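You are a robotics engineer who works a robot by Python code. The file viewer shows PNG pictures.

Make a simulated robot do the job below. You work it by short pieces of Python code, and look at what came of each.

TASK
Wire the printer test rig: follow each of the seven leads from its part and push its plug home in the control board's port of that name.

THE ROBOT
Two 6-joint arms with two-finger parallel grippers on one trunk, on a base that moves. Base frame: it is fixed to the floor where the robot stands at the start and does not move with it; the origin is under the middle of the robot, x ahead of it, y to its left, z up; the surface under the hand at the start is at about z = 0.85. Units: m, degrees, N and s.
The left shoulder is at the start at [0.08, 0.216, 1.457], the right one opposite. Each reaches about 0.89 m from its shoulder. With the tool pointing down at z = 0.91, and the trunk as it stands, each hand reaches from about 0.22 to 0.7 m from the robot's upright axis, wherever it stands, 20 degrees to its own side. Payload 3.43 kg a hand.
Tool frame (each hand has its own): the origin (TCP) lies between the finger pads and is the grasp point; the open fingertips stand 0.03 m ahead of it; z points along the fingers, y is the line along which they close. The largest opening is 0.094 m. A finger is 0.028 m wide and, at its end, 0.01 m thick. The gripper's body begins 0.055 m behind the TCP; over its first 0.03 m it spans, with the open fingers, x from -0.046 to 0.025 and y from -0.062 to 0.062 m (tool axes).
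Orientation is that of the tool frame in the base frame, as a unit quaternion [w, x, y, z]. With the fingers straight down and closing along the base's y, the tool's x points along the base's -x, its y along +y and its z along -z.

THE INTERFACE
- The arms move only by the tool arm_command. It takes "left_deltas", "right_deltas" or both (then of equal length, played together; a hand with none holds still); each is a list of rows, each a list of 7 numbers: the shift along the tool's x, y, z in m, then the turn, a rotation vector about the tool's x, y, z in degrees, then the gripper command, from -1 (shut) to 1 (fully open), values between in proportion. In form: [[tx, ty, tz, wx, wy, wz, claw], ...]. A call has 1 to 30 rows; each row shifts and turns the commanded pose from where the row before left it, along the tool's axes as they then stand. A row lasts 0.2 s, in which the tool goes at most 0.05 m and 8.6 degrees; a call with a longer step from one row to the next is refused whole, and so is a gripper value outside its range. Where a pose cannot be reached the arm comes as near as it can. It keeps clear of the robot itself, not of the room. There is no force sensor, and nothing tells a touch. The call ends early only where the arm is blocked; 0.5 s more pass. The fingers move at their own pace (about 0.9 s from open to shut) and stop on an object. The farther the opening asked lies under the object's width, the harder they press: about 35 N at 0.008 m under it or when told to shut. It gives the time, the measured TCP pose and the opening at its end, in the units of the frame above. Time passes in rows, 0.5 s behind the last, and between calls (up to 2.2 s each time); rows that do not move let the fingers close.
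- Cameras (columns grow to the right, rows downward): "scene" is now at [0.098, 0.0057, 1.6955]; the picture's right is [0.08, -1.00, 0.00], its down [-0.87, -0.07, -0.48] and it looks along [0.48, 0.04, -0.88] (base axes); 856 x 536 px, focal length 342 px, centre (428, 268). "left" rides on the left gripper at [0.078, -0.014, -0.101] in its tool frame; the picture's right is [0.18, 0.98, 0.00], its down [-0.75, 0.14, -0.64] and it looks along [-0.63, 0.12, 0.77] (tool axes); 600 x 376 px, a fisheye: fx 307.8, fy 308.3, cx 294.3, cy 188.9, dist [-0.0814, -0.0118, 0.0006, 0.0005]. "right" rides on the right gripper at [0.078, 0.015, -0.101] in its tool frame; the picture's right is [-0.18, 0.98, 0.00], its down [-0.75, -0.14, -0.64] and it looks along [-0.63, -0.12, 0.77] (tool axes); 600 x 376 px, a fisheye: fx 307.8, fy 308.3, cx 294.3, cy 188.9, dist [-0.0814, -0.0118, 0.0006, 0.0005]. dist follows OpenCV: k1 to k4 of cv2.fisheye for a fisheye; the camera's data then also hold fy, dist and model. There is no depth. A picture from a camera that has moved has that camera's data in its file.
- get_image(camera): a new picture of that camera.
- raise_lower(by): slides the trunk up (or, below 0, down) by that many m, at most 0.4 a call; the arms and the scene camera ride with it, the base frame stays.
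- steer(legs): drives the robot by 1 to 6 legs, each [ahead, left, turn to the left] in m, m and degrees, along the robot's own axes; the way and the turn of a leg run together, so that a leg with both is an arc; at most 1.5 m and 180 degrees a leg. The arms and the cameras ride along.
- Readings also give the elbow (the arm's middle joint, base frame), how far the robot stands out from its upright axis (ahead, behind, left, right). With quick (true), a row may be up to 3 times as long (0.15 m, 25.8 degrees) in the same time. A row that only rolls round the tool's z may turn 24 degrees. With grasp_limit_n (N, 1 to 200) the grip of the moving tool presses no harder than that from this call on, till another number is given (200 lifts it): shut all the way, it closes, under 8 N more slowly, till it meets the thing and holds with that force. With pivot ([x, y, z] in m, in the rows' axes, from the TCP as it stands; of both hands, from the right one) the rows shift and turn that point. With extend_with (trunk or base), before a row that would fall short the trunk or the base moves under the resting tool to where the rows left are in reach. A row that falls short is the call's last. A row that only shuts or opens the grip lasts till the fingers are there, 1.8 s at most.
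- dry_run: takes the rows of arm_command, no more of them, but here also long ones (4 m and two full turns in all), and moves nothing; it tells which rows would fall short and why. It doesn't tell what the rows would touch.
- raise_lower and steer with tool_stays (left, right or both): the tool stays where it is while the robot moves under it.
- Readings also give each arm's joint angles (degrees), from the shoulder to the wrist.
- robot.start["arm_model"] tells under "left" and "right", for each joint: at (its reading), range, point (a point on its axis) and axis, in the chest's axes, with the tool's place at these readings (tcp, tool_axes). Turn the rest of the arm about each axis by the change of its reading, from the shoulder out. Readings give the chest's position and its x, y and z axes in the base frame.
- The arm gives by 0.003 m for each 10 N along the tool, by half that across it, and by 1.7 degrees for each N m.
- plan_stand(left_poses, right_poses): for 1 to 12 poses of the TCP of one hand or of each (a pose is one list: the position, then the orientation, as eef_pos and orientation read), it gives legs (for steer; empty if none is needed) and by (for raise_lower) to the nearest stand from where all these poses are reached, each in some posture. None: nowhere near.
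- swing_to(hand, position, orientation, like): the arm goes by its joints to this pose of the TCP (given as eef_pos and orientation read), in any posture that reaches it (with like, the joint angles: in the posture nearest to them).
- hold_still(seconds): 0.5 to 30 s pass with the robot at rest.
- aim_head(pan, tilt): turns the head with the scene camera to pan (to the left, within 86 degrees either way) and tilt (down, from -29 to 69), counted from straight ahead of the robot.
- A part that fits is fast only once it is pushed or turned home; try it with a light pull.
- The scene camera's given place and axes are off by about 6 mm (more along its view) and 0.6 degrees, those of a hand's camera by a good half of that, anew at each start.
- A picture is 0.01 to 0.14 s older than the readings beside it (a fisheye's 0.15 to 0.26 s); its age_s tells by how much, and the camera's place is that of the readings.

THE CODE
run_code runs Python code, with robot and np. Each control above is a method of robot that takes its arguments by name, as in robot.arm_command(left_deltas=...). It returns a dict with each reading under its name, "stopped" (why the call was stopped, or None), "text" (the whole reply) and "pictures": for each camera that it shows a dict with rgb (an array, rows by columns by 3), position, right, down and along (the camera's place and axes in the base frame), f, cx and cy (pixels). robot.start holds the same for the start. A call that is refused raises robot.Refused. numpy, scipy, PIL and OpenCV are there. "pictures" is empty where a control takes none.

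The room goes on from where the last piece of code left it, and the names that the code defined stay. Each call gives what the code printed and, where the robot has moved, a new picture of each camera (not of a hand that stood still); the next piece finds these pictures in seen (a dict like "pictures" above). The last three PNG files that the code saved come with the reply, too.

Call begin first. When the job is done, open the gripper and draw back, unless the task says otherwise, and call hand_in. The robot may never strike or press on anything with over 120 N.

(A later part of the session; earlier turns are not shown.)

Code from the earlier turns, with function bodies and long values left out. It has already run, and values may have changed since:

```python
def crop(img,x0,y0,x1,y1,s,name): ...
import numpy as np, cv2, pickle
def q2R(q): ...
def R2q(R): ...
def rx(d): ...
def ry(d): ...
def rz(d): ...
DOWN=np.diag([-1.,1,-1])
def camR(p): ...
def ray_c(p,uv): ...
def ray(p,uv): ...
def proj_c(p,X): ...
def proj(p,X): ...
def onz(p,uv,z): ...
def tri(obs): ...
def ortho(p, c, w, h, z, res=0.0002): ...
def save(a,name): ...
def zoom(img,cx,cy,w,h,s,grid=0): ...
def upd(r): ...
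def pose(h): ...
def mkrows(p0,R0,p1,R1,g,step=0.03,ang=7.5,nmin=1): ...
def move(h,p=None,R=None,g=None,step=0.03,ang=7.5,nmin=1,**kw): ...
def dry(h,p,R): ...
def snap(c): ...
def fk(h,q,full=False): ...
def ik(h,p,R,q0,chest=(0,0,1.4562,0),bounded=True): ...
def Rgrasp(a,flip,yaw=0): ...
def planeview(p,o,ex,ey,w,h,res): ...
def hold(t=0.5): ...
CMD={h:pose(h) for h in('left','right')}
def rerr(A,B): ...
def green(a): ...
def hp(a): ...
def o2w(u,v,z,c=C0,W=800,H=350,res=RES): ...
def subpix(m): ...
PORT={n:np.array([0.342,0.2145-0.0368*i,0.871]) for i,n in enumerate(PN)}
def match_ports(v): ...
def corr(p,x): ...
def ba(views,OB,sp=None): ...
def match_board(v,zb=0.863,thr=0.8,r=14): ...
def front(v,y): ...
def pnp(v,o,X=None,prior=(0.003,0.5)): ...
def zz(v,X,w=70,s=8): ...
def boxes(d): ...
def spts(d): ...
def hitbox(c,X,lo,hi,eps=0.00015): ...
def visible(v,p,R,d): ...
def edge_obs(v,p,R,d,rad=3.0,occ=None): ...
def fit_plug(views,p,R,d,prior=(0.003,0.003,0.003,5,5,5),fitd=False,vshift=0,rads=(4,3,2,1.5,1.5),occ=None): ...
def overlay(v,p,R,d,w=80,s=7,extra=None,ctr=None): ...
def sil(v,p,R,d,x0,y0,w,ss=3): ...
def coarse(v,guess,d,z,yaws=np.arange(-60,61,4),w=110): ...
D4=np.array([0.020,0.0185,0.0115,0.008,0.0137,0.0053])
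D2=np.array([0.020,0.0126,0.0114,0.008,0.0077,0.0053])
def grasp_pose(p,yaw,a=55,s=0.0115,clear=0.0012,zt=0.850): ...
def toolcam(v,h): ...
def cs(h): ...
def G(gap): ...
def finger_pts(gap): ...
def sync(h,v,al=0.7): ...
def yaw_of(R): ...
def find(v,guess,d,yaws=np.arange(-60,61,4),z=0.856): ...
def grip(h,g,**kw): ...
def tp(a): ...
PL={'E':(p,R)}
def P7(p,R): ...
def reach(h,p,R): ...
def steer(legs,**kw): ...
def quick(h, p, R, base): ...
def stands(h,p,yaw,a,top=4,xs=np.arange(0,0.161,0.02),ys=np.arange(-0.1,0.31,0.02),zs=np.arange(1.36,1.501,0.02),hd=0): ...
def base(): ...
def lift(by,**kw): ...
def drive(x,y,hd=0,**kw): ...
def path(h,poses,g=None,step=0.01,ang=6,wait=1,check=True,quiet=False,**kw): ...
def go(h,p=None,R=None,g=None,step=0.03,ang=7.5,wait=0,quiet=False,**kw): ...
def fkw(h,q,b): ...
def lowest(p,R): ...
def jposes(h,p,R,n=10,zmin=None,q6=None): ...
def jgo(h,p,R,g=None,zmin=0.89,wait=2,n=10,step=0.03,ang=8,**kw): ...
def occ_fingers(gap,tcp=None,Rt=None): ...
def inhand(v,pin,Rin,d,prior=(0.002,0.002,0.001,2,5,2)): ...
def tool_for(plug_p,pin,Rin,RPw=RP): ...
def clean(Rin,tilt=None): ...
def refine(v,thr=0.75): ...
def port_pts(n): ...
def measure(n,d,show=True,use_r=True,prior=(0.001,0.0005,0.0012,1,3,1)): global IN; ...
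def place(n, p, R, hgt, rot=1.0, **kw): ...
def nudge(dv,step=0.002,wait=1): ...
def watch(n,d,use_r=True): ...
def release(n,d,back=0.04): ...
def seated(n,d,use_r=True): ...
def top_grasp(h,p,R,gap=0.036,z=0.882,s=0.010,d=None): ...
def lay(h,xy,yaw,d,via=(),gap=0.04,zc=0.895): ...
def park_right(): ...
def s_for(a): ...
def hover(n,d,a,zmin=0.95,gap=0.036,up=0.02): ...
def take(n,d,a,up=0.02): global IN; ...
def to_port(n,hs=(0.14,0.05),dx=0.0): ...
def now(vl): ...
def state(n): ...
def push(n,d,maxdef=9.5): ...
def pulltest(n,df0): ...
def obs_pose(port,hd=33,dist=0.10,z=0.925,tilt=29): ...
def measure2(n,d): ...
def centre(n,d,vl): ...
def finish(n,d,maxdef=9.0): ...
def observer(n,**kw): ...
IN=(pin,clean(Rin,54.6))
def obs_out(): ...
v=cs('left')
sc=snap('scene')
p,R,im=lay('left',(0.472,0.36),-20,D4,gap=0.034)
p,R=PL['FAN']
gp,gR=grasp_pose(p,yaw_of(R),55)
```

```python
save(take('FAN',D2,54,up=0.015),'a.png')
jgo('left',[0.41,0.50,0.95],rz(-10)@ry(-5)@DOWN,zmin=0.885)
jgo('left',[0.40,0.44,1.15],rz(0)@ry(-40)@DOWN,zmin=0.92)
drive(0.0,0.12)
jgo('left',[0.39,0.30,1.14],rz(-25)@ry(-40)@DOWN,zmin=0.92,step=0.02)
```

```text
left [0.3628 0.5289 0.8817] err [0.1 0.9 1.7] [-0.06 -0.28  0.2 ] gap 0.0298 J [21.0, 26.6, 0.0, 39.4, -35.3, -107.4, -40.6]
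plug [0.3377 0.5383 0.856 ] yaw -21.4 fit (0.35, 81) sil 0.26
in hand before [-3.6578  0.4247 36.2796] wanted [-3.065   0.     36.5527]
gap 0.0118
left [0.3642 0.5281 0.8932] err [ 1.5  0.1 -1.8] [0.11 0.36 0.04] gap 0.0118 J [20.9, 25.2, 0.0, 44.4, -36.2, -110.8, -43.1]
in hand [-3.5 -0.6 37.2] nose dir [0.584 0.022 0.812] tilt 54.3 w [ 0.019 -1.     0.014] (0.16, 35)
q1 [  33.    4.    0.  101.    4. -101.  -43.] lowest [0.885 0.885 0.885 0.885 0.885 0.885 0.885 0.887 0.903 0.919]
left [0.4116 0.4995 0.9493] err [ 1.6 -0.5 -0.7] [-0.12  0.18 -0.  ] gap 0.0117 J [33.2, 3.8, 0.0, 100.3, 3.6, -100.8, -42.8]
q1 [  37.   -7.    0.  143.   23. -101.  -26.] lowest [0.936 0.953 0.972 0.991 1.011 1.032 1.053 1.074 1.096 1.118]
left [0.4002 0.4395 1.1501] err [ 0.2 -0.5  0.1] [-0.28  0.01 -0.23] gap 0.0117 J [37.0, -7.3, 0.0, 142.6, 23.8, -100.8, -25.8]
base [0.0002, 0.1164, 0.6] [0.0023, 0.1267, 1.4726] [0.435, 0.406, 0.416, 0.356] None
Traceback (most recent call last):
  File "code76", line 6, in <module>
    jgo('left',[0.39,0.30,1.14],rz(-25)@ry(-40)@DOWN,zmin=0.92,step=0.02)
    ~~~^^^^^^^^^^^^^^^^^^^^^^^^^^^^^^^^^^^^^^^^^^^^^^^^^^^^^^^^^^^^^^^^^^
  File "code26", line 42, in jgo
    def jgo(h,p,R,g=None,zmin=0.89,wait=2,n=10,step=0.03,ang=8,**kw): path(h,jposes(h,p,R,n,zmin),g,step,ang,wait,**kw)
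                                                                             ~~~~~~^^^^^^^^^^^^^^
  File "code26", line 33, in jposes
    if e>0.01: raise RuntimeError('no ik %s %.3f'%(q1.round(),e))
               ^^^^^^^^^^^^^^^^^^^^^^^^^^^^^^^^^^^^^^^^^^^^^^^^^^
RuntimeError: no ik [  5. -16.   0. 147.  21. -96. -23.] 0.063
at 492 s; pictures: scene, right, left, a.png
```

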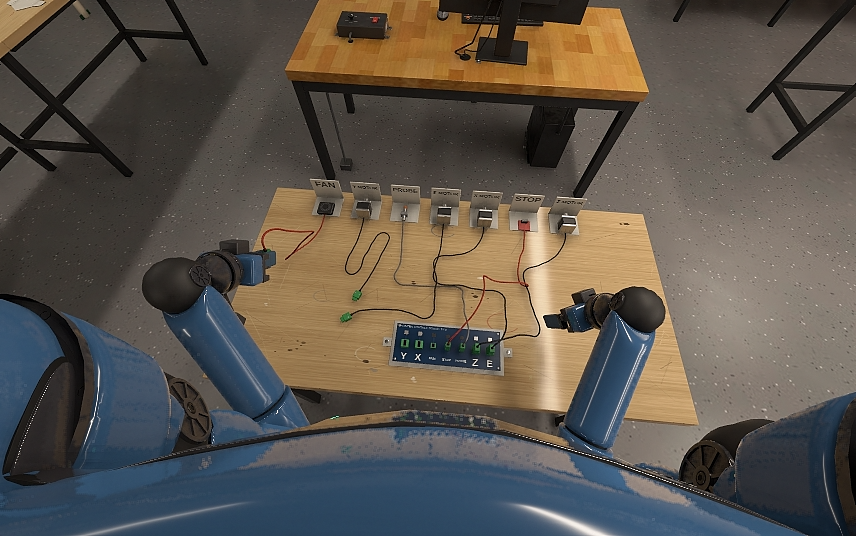

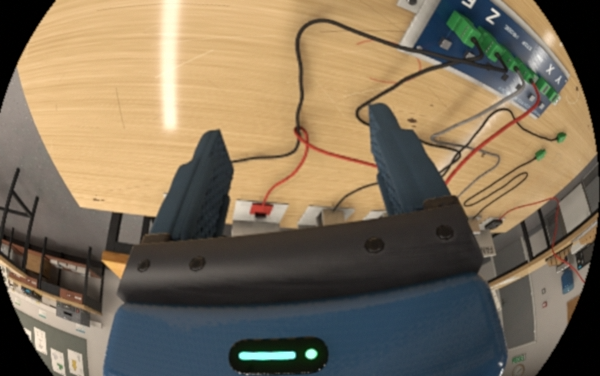

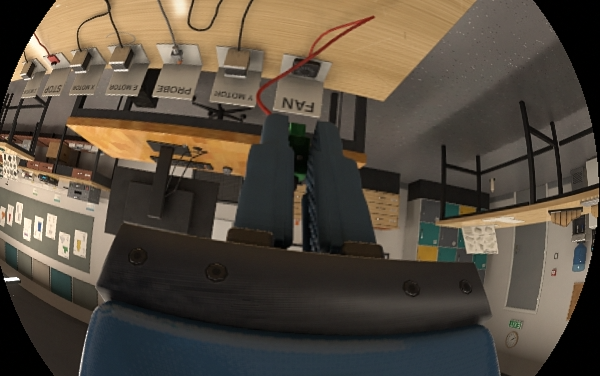

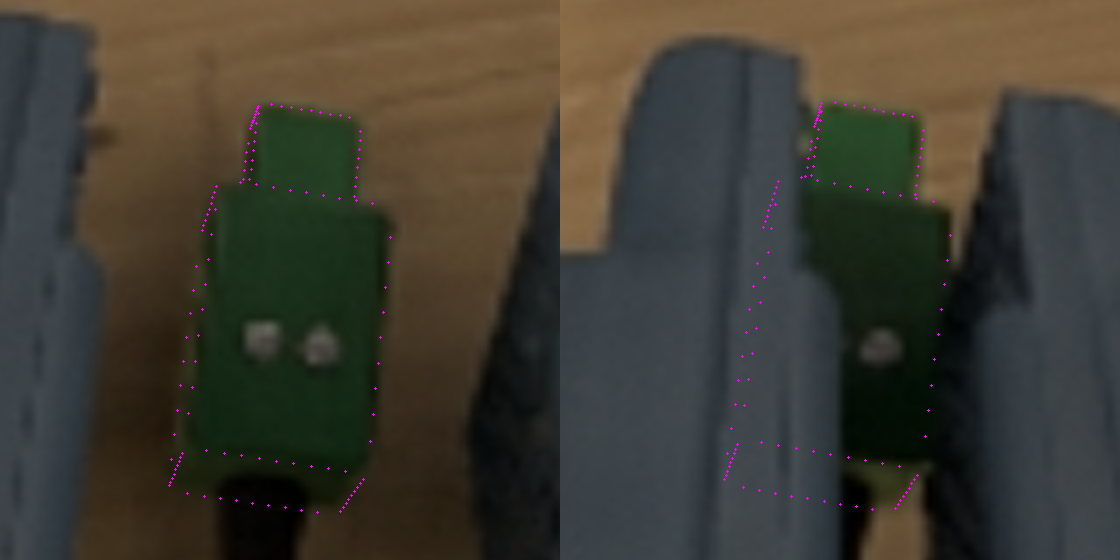

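```python
jgo('left',[0.42,0.30,1.11],rz(-30)@ry(-38)@DOWN,zmin=0.92,step=0.02)
t,Rt=tool_for(PORT['FAN']+[0.04,0.04,0.12],*IN); jgo('left',t,Rt,zmin=0.97,step=0.02)
t,Rt=tool_for(PORT['FAN']+[0.015,0.015,0.06],*IN); go('left',t,Rt,step=0.015,wait=2)
sc=snap('scene'); save(zoom(sc['rgb'],400,290,300,200,4)[0],'a.png')
```

```text
q1 [  4. -13.   0. 140.  21. -94. -27.] lowest [1.112 1.108 1.104 1.1   1.097 1.093 1.089 1.085 1.082 1.078]
left [0.4205 0.2954 1.1096] err [ 0.5 -4.6 -0.4] [0.27 0.01 0.07] gap 0.0117 J [4.8, -12.7, 0.0, 139.8, 20.6, -94.2, -27.6]
q1 [  -3.   -7.    0.  118.   37. -106.  -75.] lowest [1.067 1.056 1.046 1.037 1.028 1.02  1.012 1.005 0.998 0.992]
left [0.3834 0.1988 1.0249] err [-0.8 -5.   0.2] [ 0.42 -0.1   0.2 ] gap 0.0117 J [-4.1, -6.3, 0.0, 118.3, 36.7, -105.7, -74.1]
left [0.3588 0.176  0.9638] err [-0.4 -2.8 -0.9] [ 0.42 -0.1   0.2 ] gap 0.0117 J [-9.3, -11.5, 0.0, 112.2, 34.8, -93.7, -76.6]
at 501 s; pictures: scene, left, a.png
```

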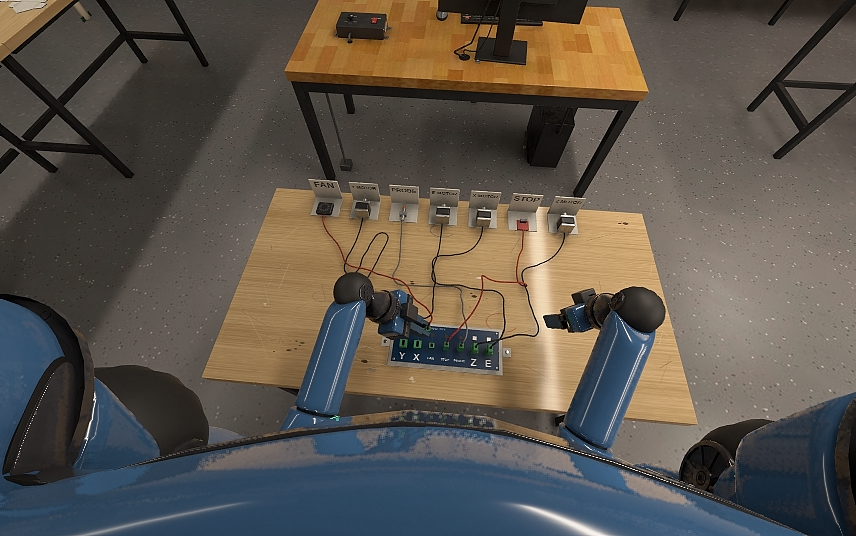

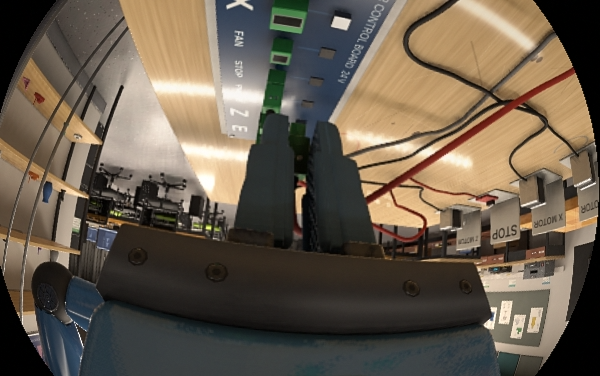

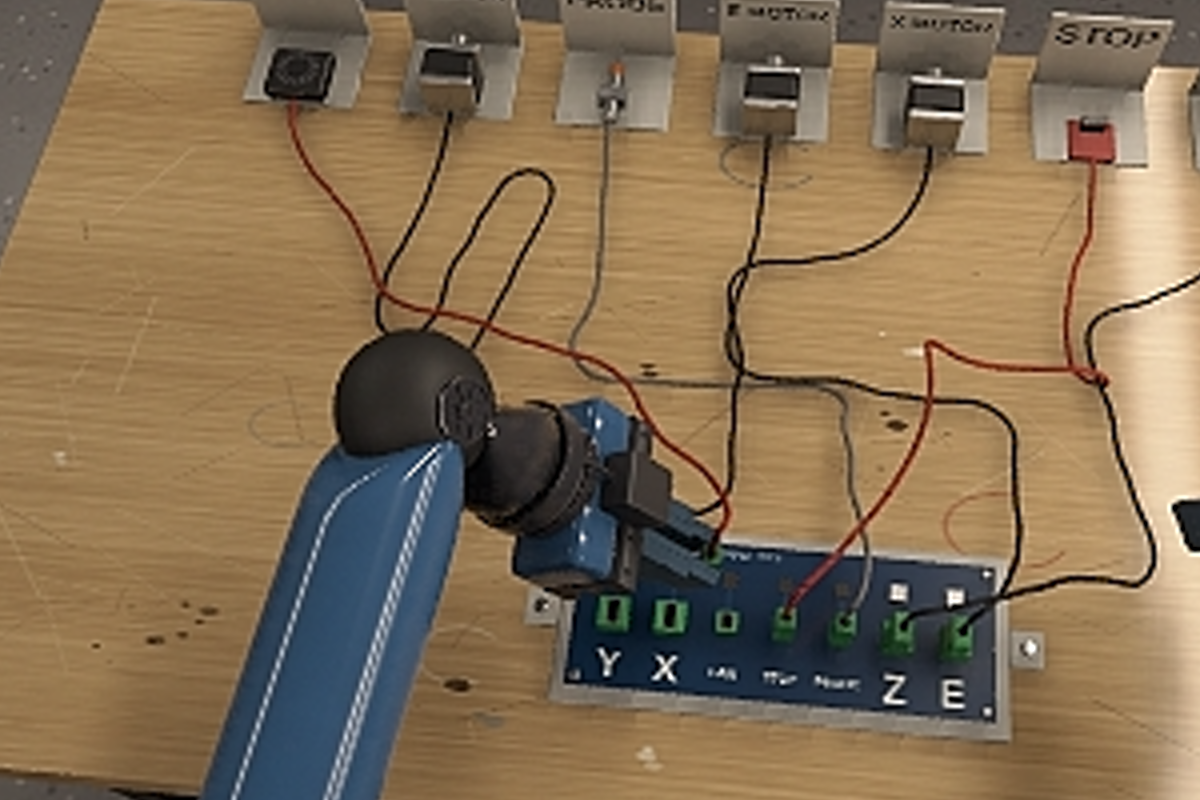

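```python
v=refine(cs('left')); sync('left',v,0.9)
t,Rt=tool_for(PORT['FAN']+[0,0.003,0.035],*IN); go('left',t,Rt,step=0.01,wait=1)
v=cs('right'); sync('right',v,0.9)
observer('FAN')
t,Rt=tool_for(PORT['FAN']+[0,0,0.022],*IN); go('left',t,Rt,step=0.01,wait=2)
p,R,pin,Rin,im1,vl=measure2('FAN',D2); save(im1,'a.png')
```

```text
left ['tFAN', 'tSTOP', 'tZ', 'tE', 'tCONTROL', 'tBOARD', 't24V', 'pX', 'pFAN'] shift [-0.3 -0.6 -0.3] [-0.02 -0.05  0.  ] 0.13
left [0.3456 0.1675 0.9401] err [1.4 0.7 0.4] [-0.24 -0.05 -0.15] gap 0.0117 J [-11.2, -13.7, 0.0, 109.7, 35.0, -88.6, -77.8]
right [0.2588 0.0803 0.9269] err [-1.   0.4  1.9] [-0.08  0.24 -0.01] gap 0.0745 J [-51.8, -32.6, 0.0, 122.2, -10.3, -62.5, 21.8]
left [0.3447 0.1629 0.928 ] err [ 0.5 -0.9  1.3] [-0.24  0.05  0.15] gap 0.0117 J [-11.9, -13.4, 0.0, 107.1, 34.9, -86.3, -78.5]
left ['tX', 'tFAN', 'tPROBE', 'tCONTROL', 'tBOARD', 't24V', 'pX'] shift [ 0.6 -0.6  0.5] [-0.04 -0.08 -0.01] 0.16
right ['tFAN', 'tSTOP', 'tPROBE', 'tZ', 'tE'] shift [0.4 0.2 0.2] [-0.    0.03 -0.11] 0.08
-4.5 58.4 (0.28, 110) [-2.9 -0.6 35.4]
-3.0 60.1 (0.26, 108) [-2.8 -0.4 35.5]
-1.5 59.4 (0.26, 103) [-2.8 -0.5 35.5]
0.0 60.2 (0.24, 108) [-2.8 -0.4 35.5]
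1.5 25.2 (0.32, 73) [-4.2 -0.3 38. ]
3.0 24.8 (0.34, 74) [-4.3 -0.2 38.2]
shoulder-port [ 1.7 -0.1 24.6] rot [-1.6  0.9  0.6] in hand [-2.8 -0.4 35.5] 55.8
at 507 s; pictures: scene, right, left, a.png
```

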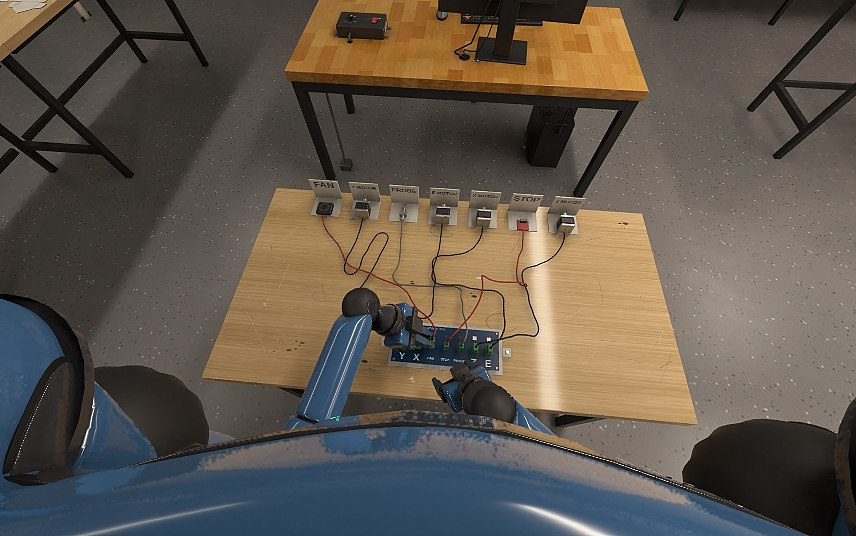

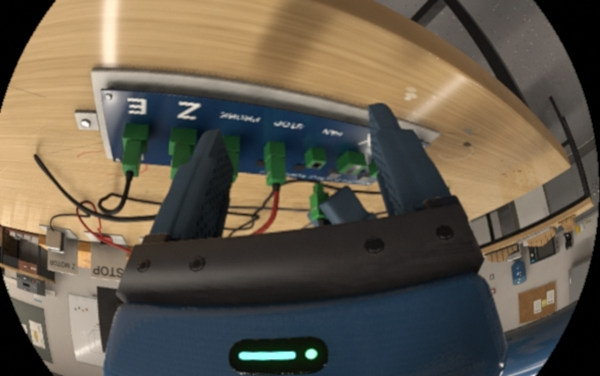

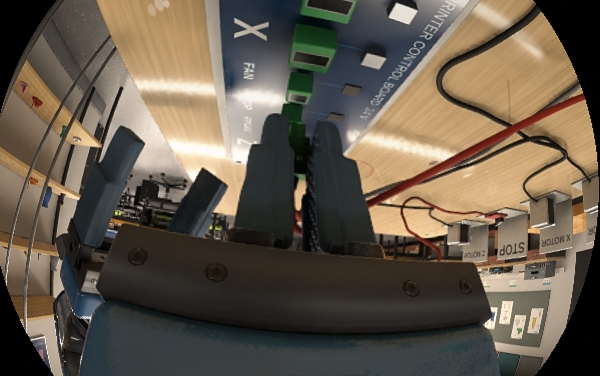

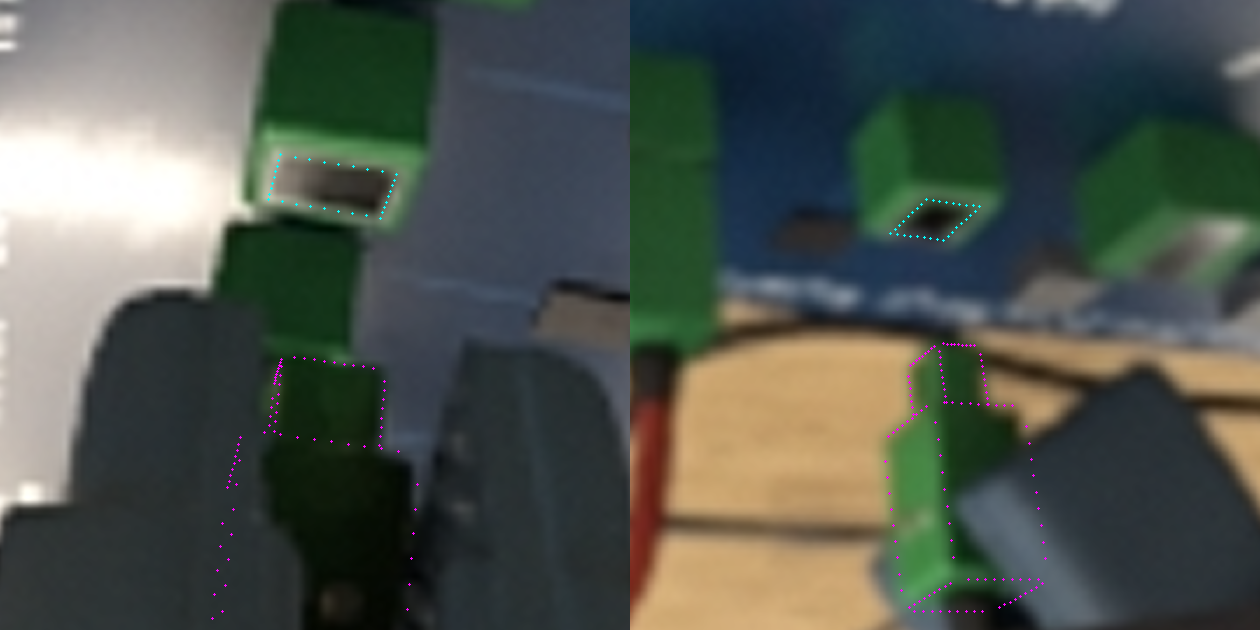

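```python
IN=(pin,clean(Rin,55.2))
save(centre('FAN',D2,vl),'c.png')
e,df,vl=state('FAN')
if np.abs(e[:2]).max()<0.8: finish('FAN',D2,8.5)
```

```text
left [0.3437 0.1644 0.9144] err [1.1 0.9 0.4] [0.   0.07 0.2 ] gap 0.0117 J [-12.5, -13.5, 0.0, 105.1, 34.0, -84.5, -79.0]
shoulder-port [-1.3  0.5  9.8]
shoulder-port [ 0.4 -0.4  9.6]
left ['tX', 'tFAN', 'tSTOP', 'tPRINTER', 'tCONTROL', 'tBOARD', 'pY', 'pX'] shift [-0.3 -0.5 -0.7] [-0.08 -0.02 -0.03] 0.11
right ['tFAN', 'tSTOP', 'tPROBE', 'tZ', 'tE'] shift [0.4 0.3 0.2] [ 0.    0.04 -0.12] 0.08
shoulder-port [ 0.2 -0.5  9. ] tip-port [ 0.2 -0.3  1. ] rot [1.3 0.1 0.1] (0.27, 95) in hand [-2.6 -0.6 36. ] 54.0 tcp-cmd [ 0.7 -1.5 -0.3]
start [ 0.4 -0.4  9.6]
shoulder [ 0.1 -0.3  8.2] give [-0.3  0.1  1.7]
shoulder [ 0.  -0.2  6.3] give [-0.4  0.2  2.7]
shoulder [ 0.  -0.2  4.8] give [-0.4  0.5  4. ]
shoulder [-0.  -0.2  2.5] give [-0.4  0.5  4.7]
shoulder [ 0.1 -0.1 -0.2] give [-0.3  0.7  5. ]
shoulder [ 0.1 -0.1 -0.3] give [-0.5  0.8  7.7]
shoulder [ 0.1 -0.2 -0.4] give [-0.4  0.8  8.4]
left ['tX', 'tFAN', 'tPRINTER', 'tCONTROL', 'pY', 'pX'] shift [-0.1 -1.2  0.7] [-0.02 -0.   -0.04] 0.2
right ['tFAN', 'tSTOP', 'tPROBE', 'tZ', 'tE'] shift [ 0.4 -0.2 -0.2] [ 0.04 -0.02 -0.11] 0.07
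>> shoulder-port [ 0.1 -0.2 -0.4] tcp-cmd [ 0.3 -0.7  8.1] [-1.4 -0.2 -0.1] gap 0.0117
eased [ 0.1 -0.1 -0.4] [-0.4  0.5  0.3]
pull: moved [-0.  -0.1  0.2] give [-0.4  0.3 -1.3]
gap 0.0267
left [0.3448 0.196  0.9355] err [ 0.9  0.3 -0.9] [-0.31  0.02  0.05] gap 0.0267 J [-5.4, -14.3, 0.0, 109.7, 34.6, -91.6, -82.9]
left ['tY', 'tX', 'tFAN', 'tPRINTER', 'tCONTROL', 'tBOARD', 'pY', 'pX'] shift [ 0.1 -1.5 -1. ] [-0.02 -0.05  0.01] 0.22
right ['tFAN', 'tSTOP', 'tPROBE', 'tZ', 'tE'] shift [ 0.7 -0.2  0.1] [-0.01  0.   -0.15] 0.11
at 519 s; pictures: scene, left, c.png, a.png, b.png
```

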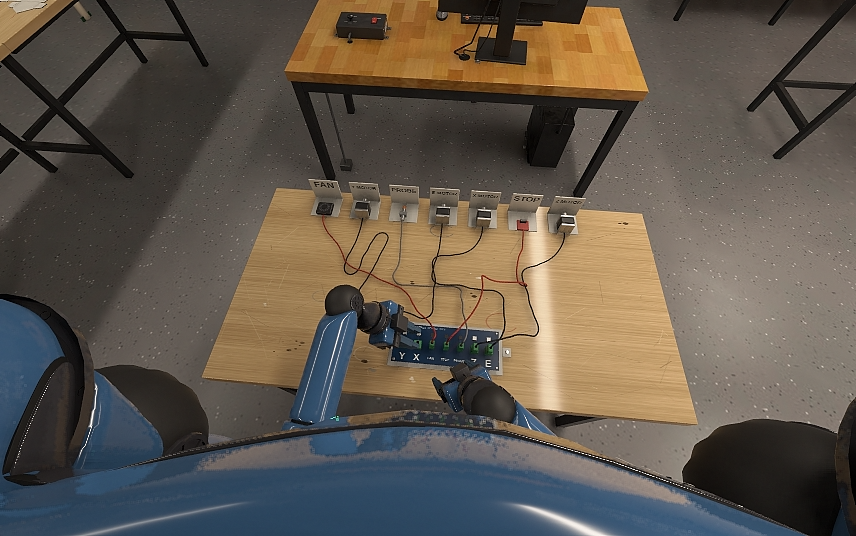

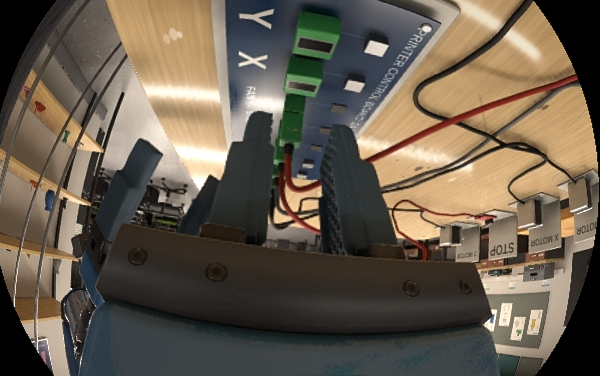

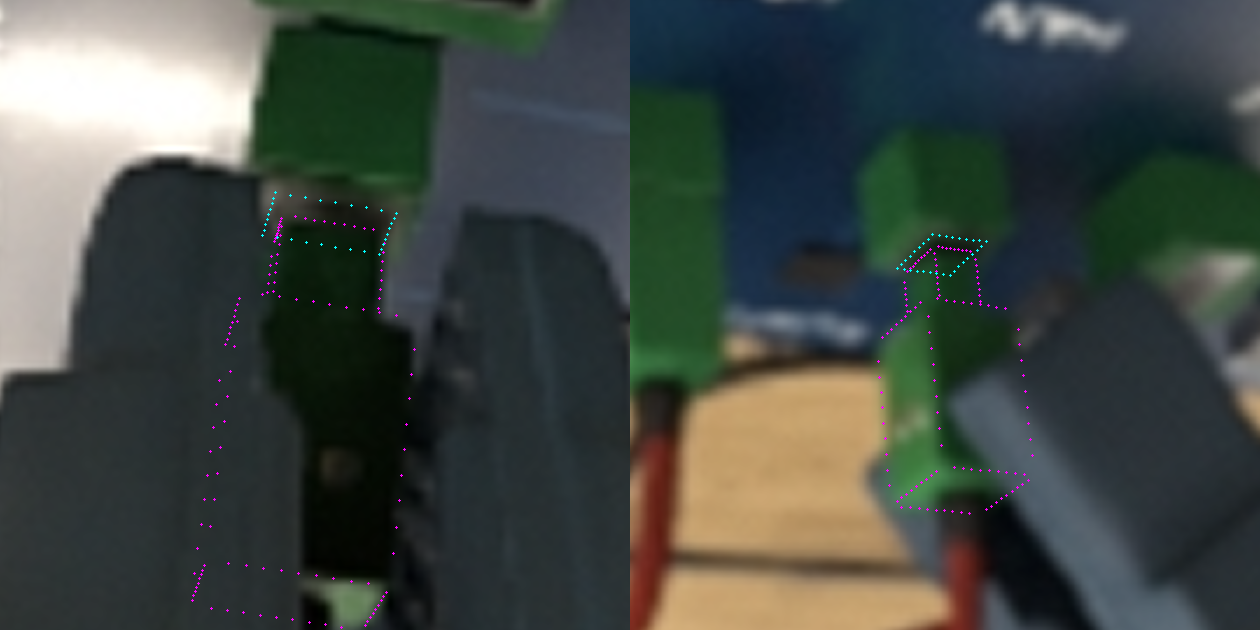

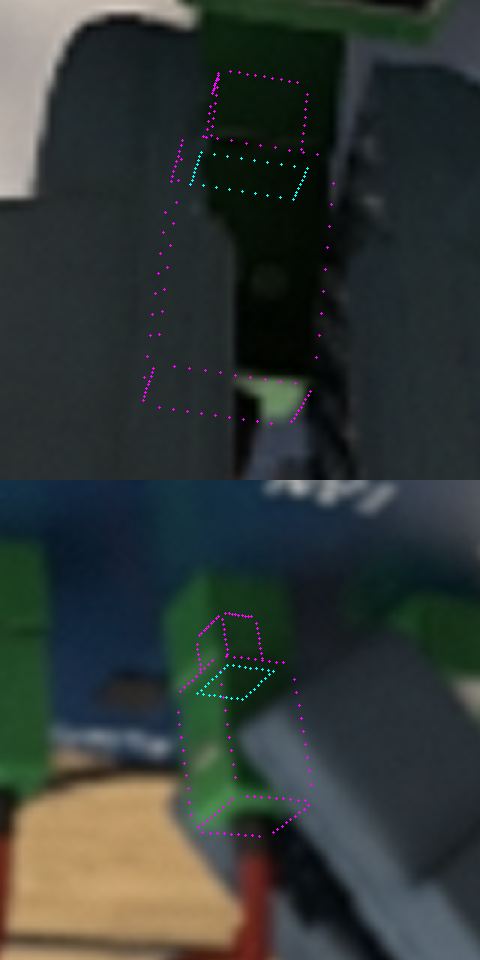

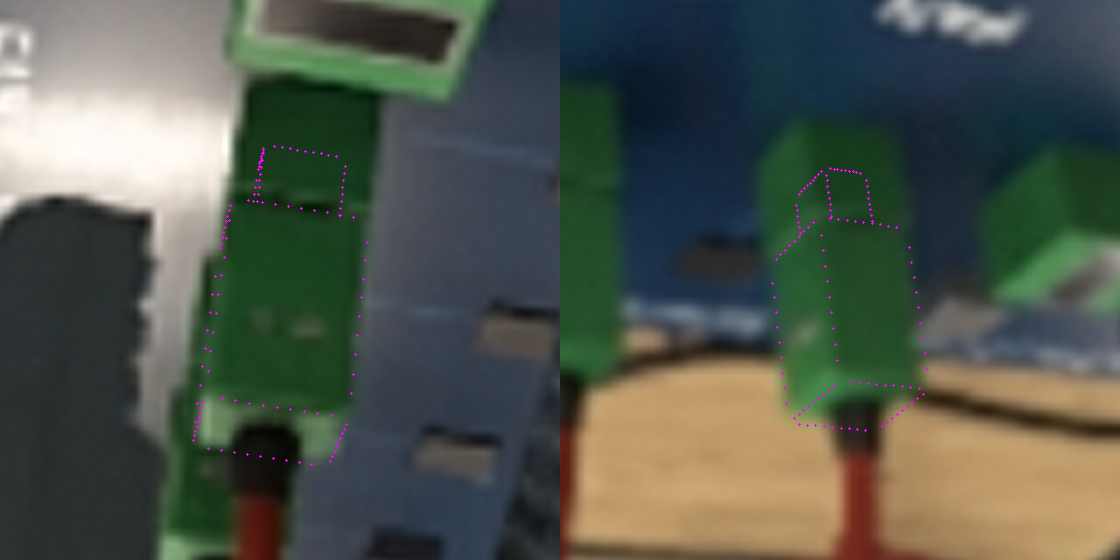

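```python
go('left',CMD['left'][0]+[-0.005,0.05,0.025],quiet=True)
obs_out()
go('left',[0.40,0.39,0.95],rz(-30)@DOWN,g=G(0.06),wait=2)
v=cs('left'); sync('left',v,0.7)
PL['X']=find(v,(0.395,0.385),D4,np.arange(-100,0,4)); i1=overlay(v,*PL['X'],D4)
go('left',[0.38,0.56,0.97],rz(-10)@DOWN,wait=1)
sc=snap('scene'); save(ortho(sc,(0.50,0.25),0.7,0.55,0.852,0.0006),'b.png'); save(i1,'a.png')
p,R=PL['X']
for xs in([0.0],[0.04],[0.08]): print(stands('left',p,yaw_of(R),55,2,xs=xs,ys=np.arange(-0.02,0.2,0.02),zs=np.arange(1.40,1.501,0.01)).round(2))
gp,gR=grasp_pose(p,yaw_of(R),55)
for cz in(1.44,1.47,1.50): print(cz,np.round(quick('left',gp,gR,(0,0.125,cz,0))),np.round(quick('left',gp+[0,0,0.02],gR,(0,0.125,cz,0))))
```

```text
left [0.4001 0.3904 0.9498] err [ 0.1  0.4 -0.2] [-0.22  0.06  0.2 ] gap 0.0598 J [9.3, -4.4, 0.0, 109.5, 0.1, -105.3, -39.6]
plug [0.399 0.383 0.856] yaw -53.8 fit (0.32, 139) sil 0.14
left [0.381  0.5584 0.9705] err [ 1.  -1.6  0.5] [ 0.23 -0.02 -0.44] gap 0.0598 J [36.0, 4.0, 0.0, 104.0, -0.1, -107.8, -46.9]
[[ 14.23   0.    -0.02   1.48  36.23 101.08 104.68]
 [ 13.05   0.    -0.02   1.47  40.03 102.94 106.3 ]]
[[ 17.24   0.04  -0.02   1.5   41.52 100.11 103.51]
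 [ 14.89   0.04  -0.02   1.49  45.09 101.86 105.07]]
[[ 15.59   0.08  -0.02   1.5   51.69 101.6  104.61]
 [ 13.45   0.08  -0.02   1.49  54.74 103.13 106.03]]
1.44 [ 45. 119.] [ 51. 123.]
1.47 [ 35. 113.] [ 42. 117.]
1.5 [ 19. 104.] [ 31. 110.]
at 527 s; pictures: scene, right, left, b.png, a.png
```

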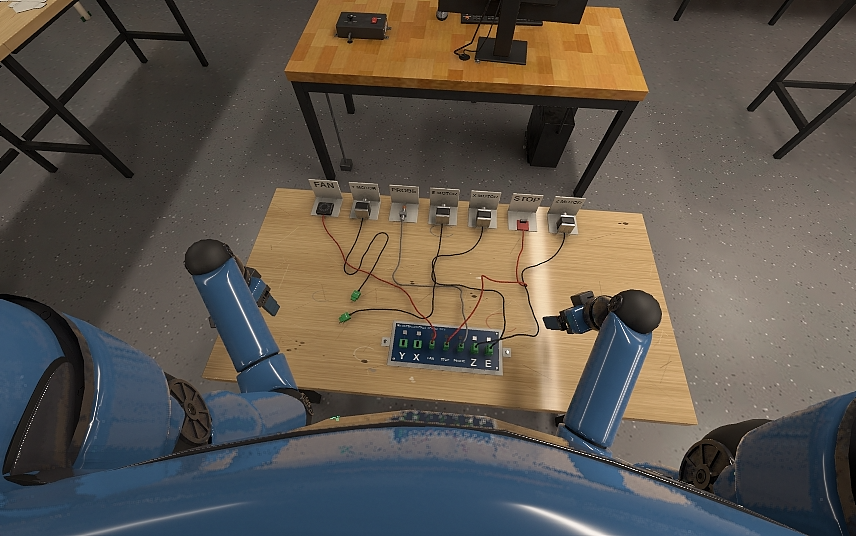

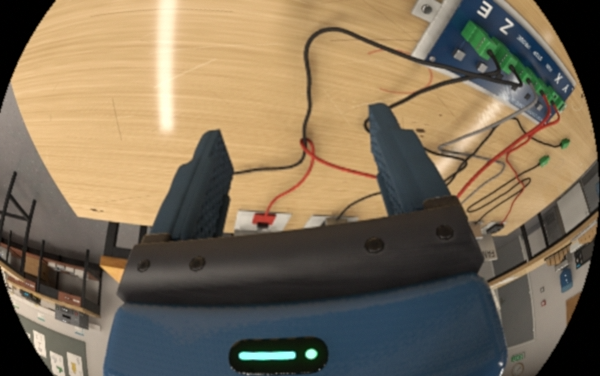

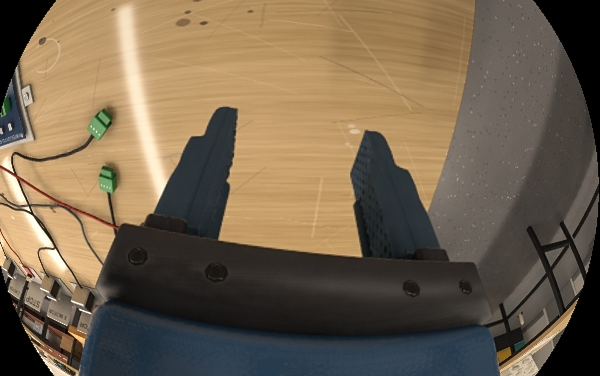

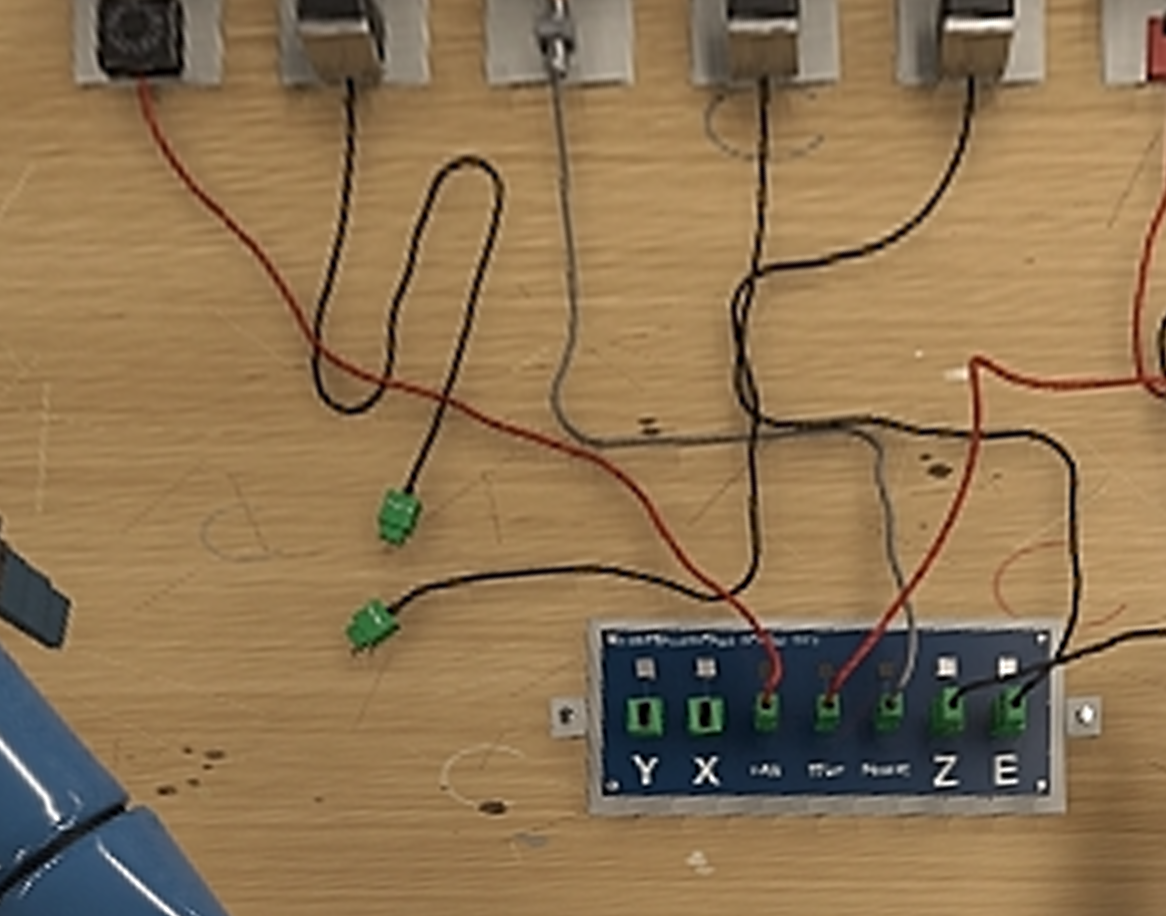

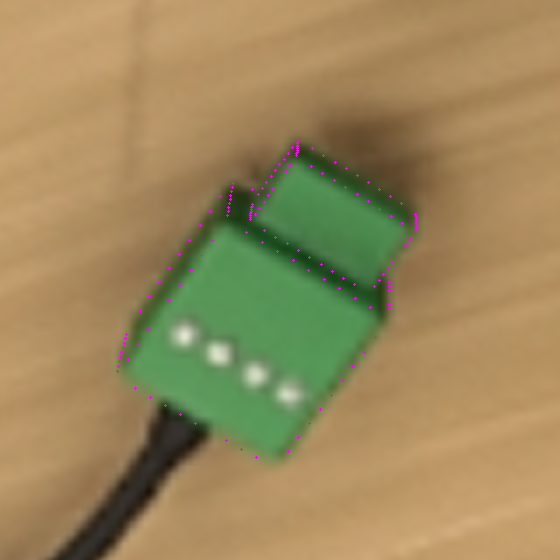

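```python
lift(1.492-base()[2])
go('left',[0.42,0.42,0.95],rz(-50)@ry(5)@DOWN,quiet=True)
save(hover('X',D4,54,0.888,gap=0.036,up=0.018),'a.png')
```

```text
chest [0.0013, 0.1192, 1.4897] None
q1 [ -15.   21.    0.   49.  -34. -112.  -40.] lowest [0.907 0.897 0.888 0.888 0.888 0.888 0.888 0.888 0.888 0.888 0.888 0.888 0.887 0.869]
left [0.4169 0.3619 0.8984] err [1.5 1.3 0.4] [-0.08 -0.2   0.41] gap 0.0357 J [-14.3, 21.4, 0.0, 47.5, -33.5, -111.6, -39.6]
tcp-cmd [1.5251 0.2429 0.3346]
plug [0.3985 0.3827 0.856 ] yaw -54.6 fit (0.25, 87) sil 0.13
at 533 s; pictures: scene, right, left, a.png
```

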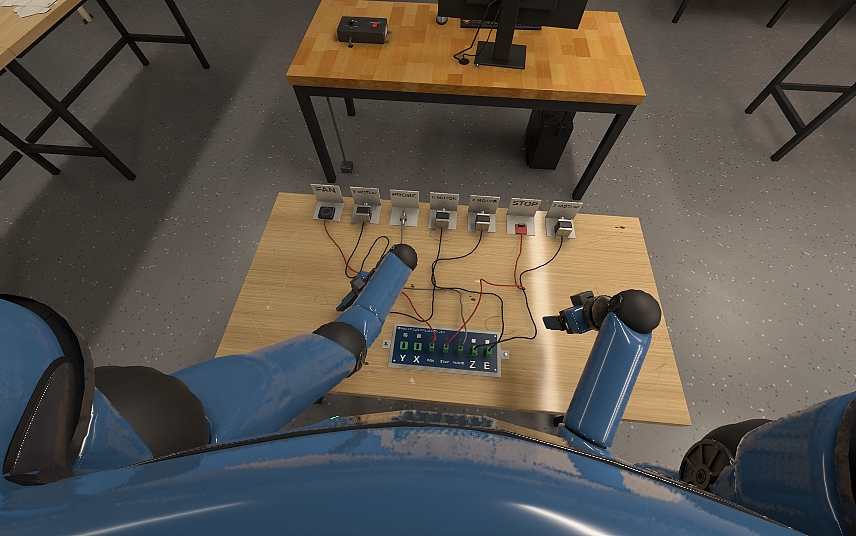

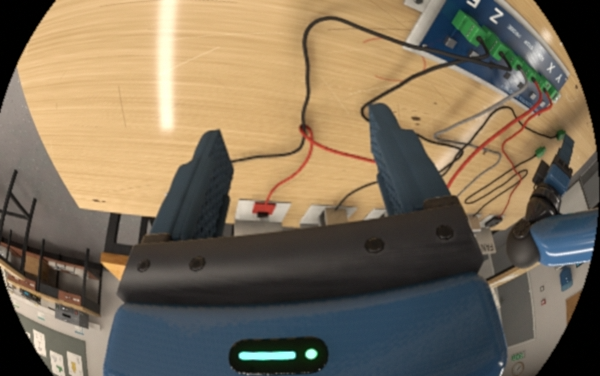

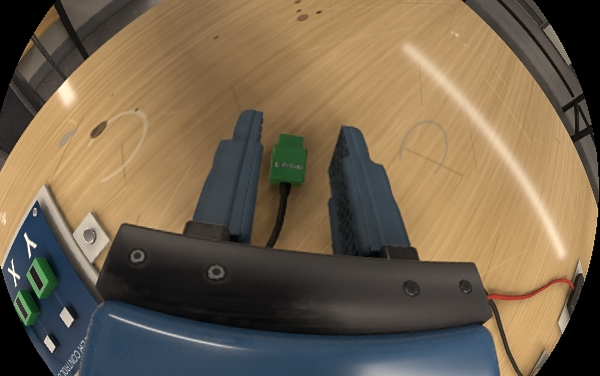

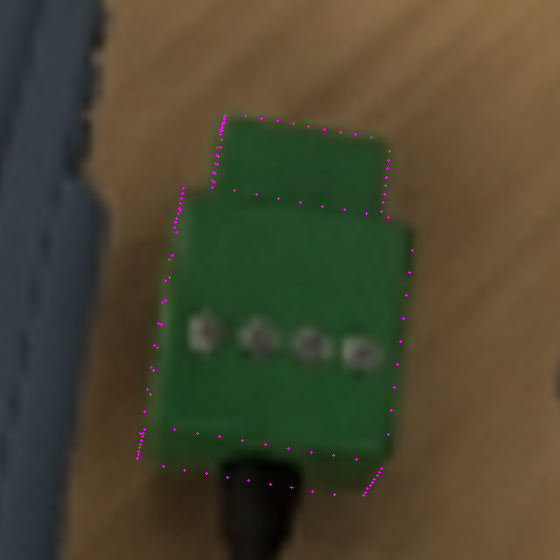

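```python
save(take('X',D4,54,up=0.015),'a.png')
jgo('left',[0.40,0.36,0.945],rz(-60)@ry(0)@DOWN,zmin=0.888)
drive(0.0,0.16,tool_stays='left')
t,Rt=tool_for(PORT['X']+[0.03,0.12,0.07],*IN); jgo('left',t,Rt,zmin=0.915,step=0.02)
t,Rt=tool_for(PORT['X']+[0.0,0.015,0.06],*IN); go('left',t,Rt,step=0.015,wait=2)
sc=snap('scene'); save(zoom(sc['rgb'],430,300,240,160,5)[0],'b.png')
```

```text
left [0.4152 0.3608 0.8811] err [0.7 0.7 1.1] [-0.09 -0.31 -0.07] gap 0.0357 J [-14.9, 23.1, 0.0, 41.0, -33.1, -107.1, -37.4]
plug [0.3994 0.3836 0.856 ] yaw -52.8 fit (0.3, 71) sil 0.15
in hand before [-3.5953  0.5208 37.4602] wanted [-3.0897  0.     36.5706]
gap 0.0179
left [0.4153 0.3604 0.8949] err [ 0.8  0.3 -0.1] [-0.2  -0.19 -0.17] gap 0.0179 J [-14.9, 20.8, 0.0, 47.7, -33.9, -110.9, -40.0]
in hand [-3.4 -0.5 38.5] nose dir [0.587 0.027 0.809] tilt 54.1 w [ 0.016 -1.     0.022] (0.2, 40)
q1 [   4.   -5.    0.  106.    0. -100.  -64.] lowest [0.888 0.888 0.888 0.888 0.888 0.888 0.888 0.888 0.896 0.915]
Traceback (most recent call last):
  File "code82", line 3, in <module>
    jgo('left',[0.40,0.36,0.945],rz(-60)@ry(0)@DOWN,zmin=0.888)
    ~~~^^^^^^^^^^^^^^^^^^^^^^^^^^^^^^^^^^^^^^^^^^^^^^^^^^^^^^^^
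  File "code26", line 42, in jgo
    def jgo(h,p,R,g=None,zmin=0.89,wait=2,n=10,step=0.03,ang=8,**kw): path(h,jposes(h,p,R,n,zmin),g,step,ang,wait,**kw)
                                                                      ~~~~^^^^^^^^^^^^^^^^^^^^^^^^^^^^^^^^^^^^^^^^^^^^^
  File "code26", line 13, in path
    raise RuntimeError('dry run: '+t)
RuntimeError: dry run: left hand would fall short: row 1 (row 1: joint 5 at its end (1 is at the shoulder); short by 0.004 m and 1.0 degrees; another posture of the arm reaches the last pose; with extend_with the robot looks for a place from which the rows are in reach)
at 537 s; pictures: scene, left, a.png
```

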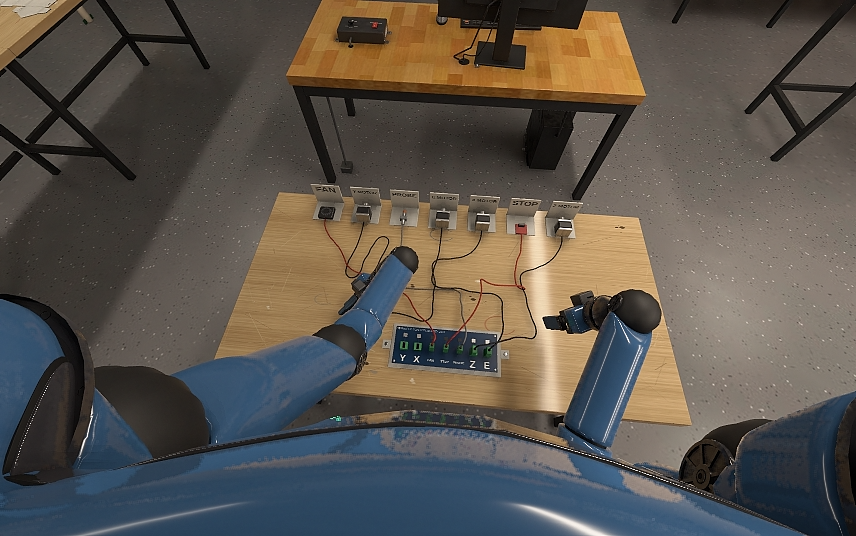

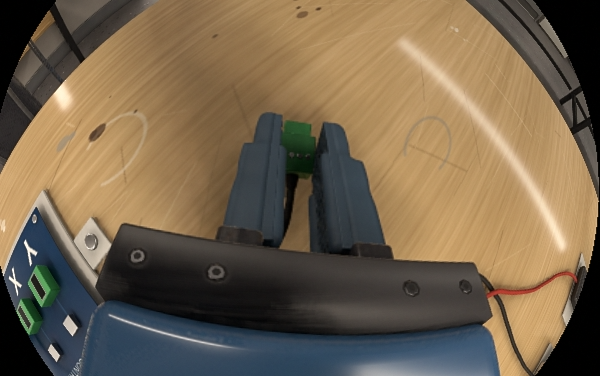

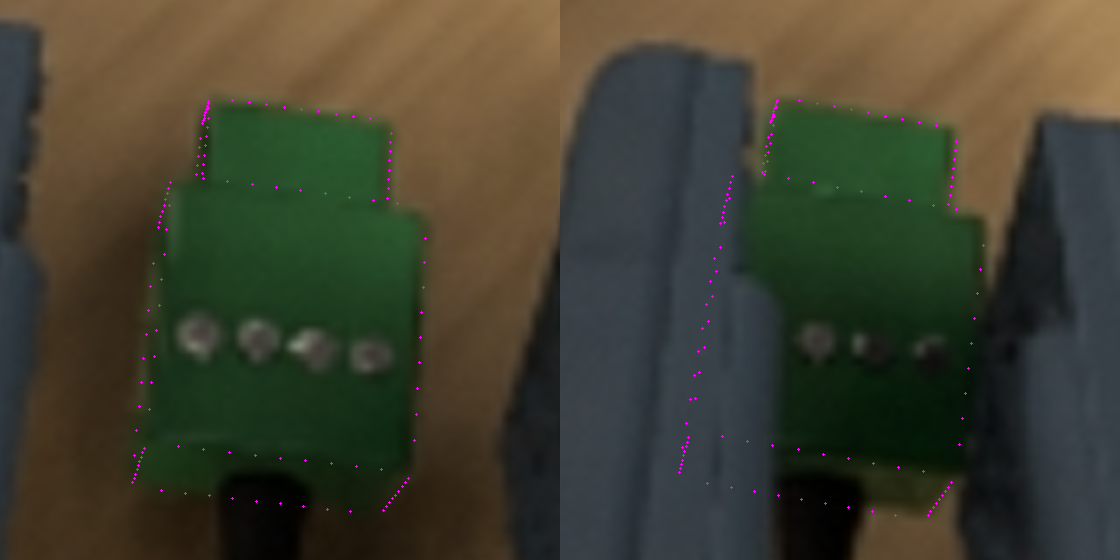

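```python
c=CMD['left'][0]
path('left',[(c+[0,0,0.008],rz(-54)@ry(46)@DOWN),(c+[0,0,0.025],rz(-54)@ry(30)@DOWN),([0.40,0.36,0.945],rz(-60)@DOWN)],step=0.015,ang=7)
drive(0.0,0.16,tool_stays='left')
t,Rt=tool_for(PORT['X']+[0.03,0.12,0.07],*IN); jgo('left',t,Rt,zmin=0.915,step=0.02)
t,Rt=tool_for(PORT['X']+[0.0,0.015,0.06],*IN); go('left',t,Rt,step=0.015,wait=2)
sc=snap('scene'); save(zoom(sc['rgb'],430,300,240,160,5)[0],'b.png')
```

```text
left [0.4007 0.3598 0.9467] err [ 0.7 -0.2  1.7] [ 0.08 -0.31 -0.  ] gap 0.0179 J [3.7, -5.5, 0.0, 106.2, 0.0, -100.4, -64.2]
base [-0.0005, 0.1572, 0.4] [0.0026, 0.1596, 1.494] [0.456, 0.406, 0.375, 0.374] None
q1 [  12.   -9.    0.  108.   36. -104.  -95.] lowest [0.915 0.915 0.915 0.915 0.915 0.919 0.923 0.929 0.935 0.943]
left [0.3733 0.3208 0.9753] err [-0.9  0.3 -0.3] [-0.09 -0.1   0.2 ] gap 0.0179 J [11.8, -8.8, 0.0, 107.9, 36.0, -104.2, -94.7]
left [0.3432 0.2155 0.9658] err [-1.  -0.   0.2] [-0.09 -0.1   0.2 ] gap 0.0179 J [-9.4, -14.3, 0.0, 110.9, 35.0, -90.0, -79.0]
at 547 s; pictures: scene, right, left, b.png
```

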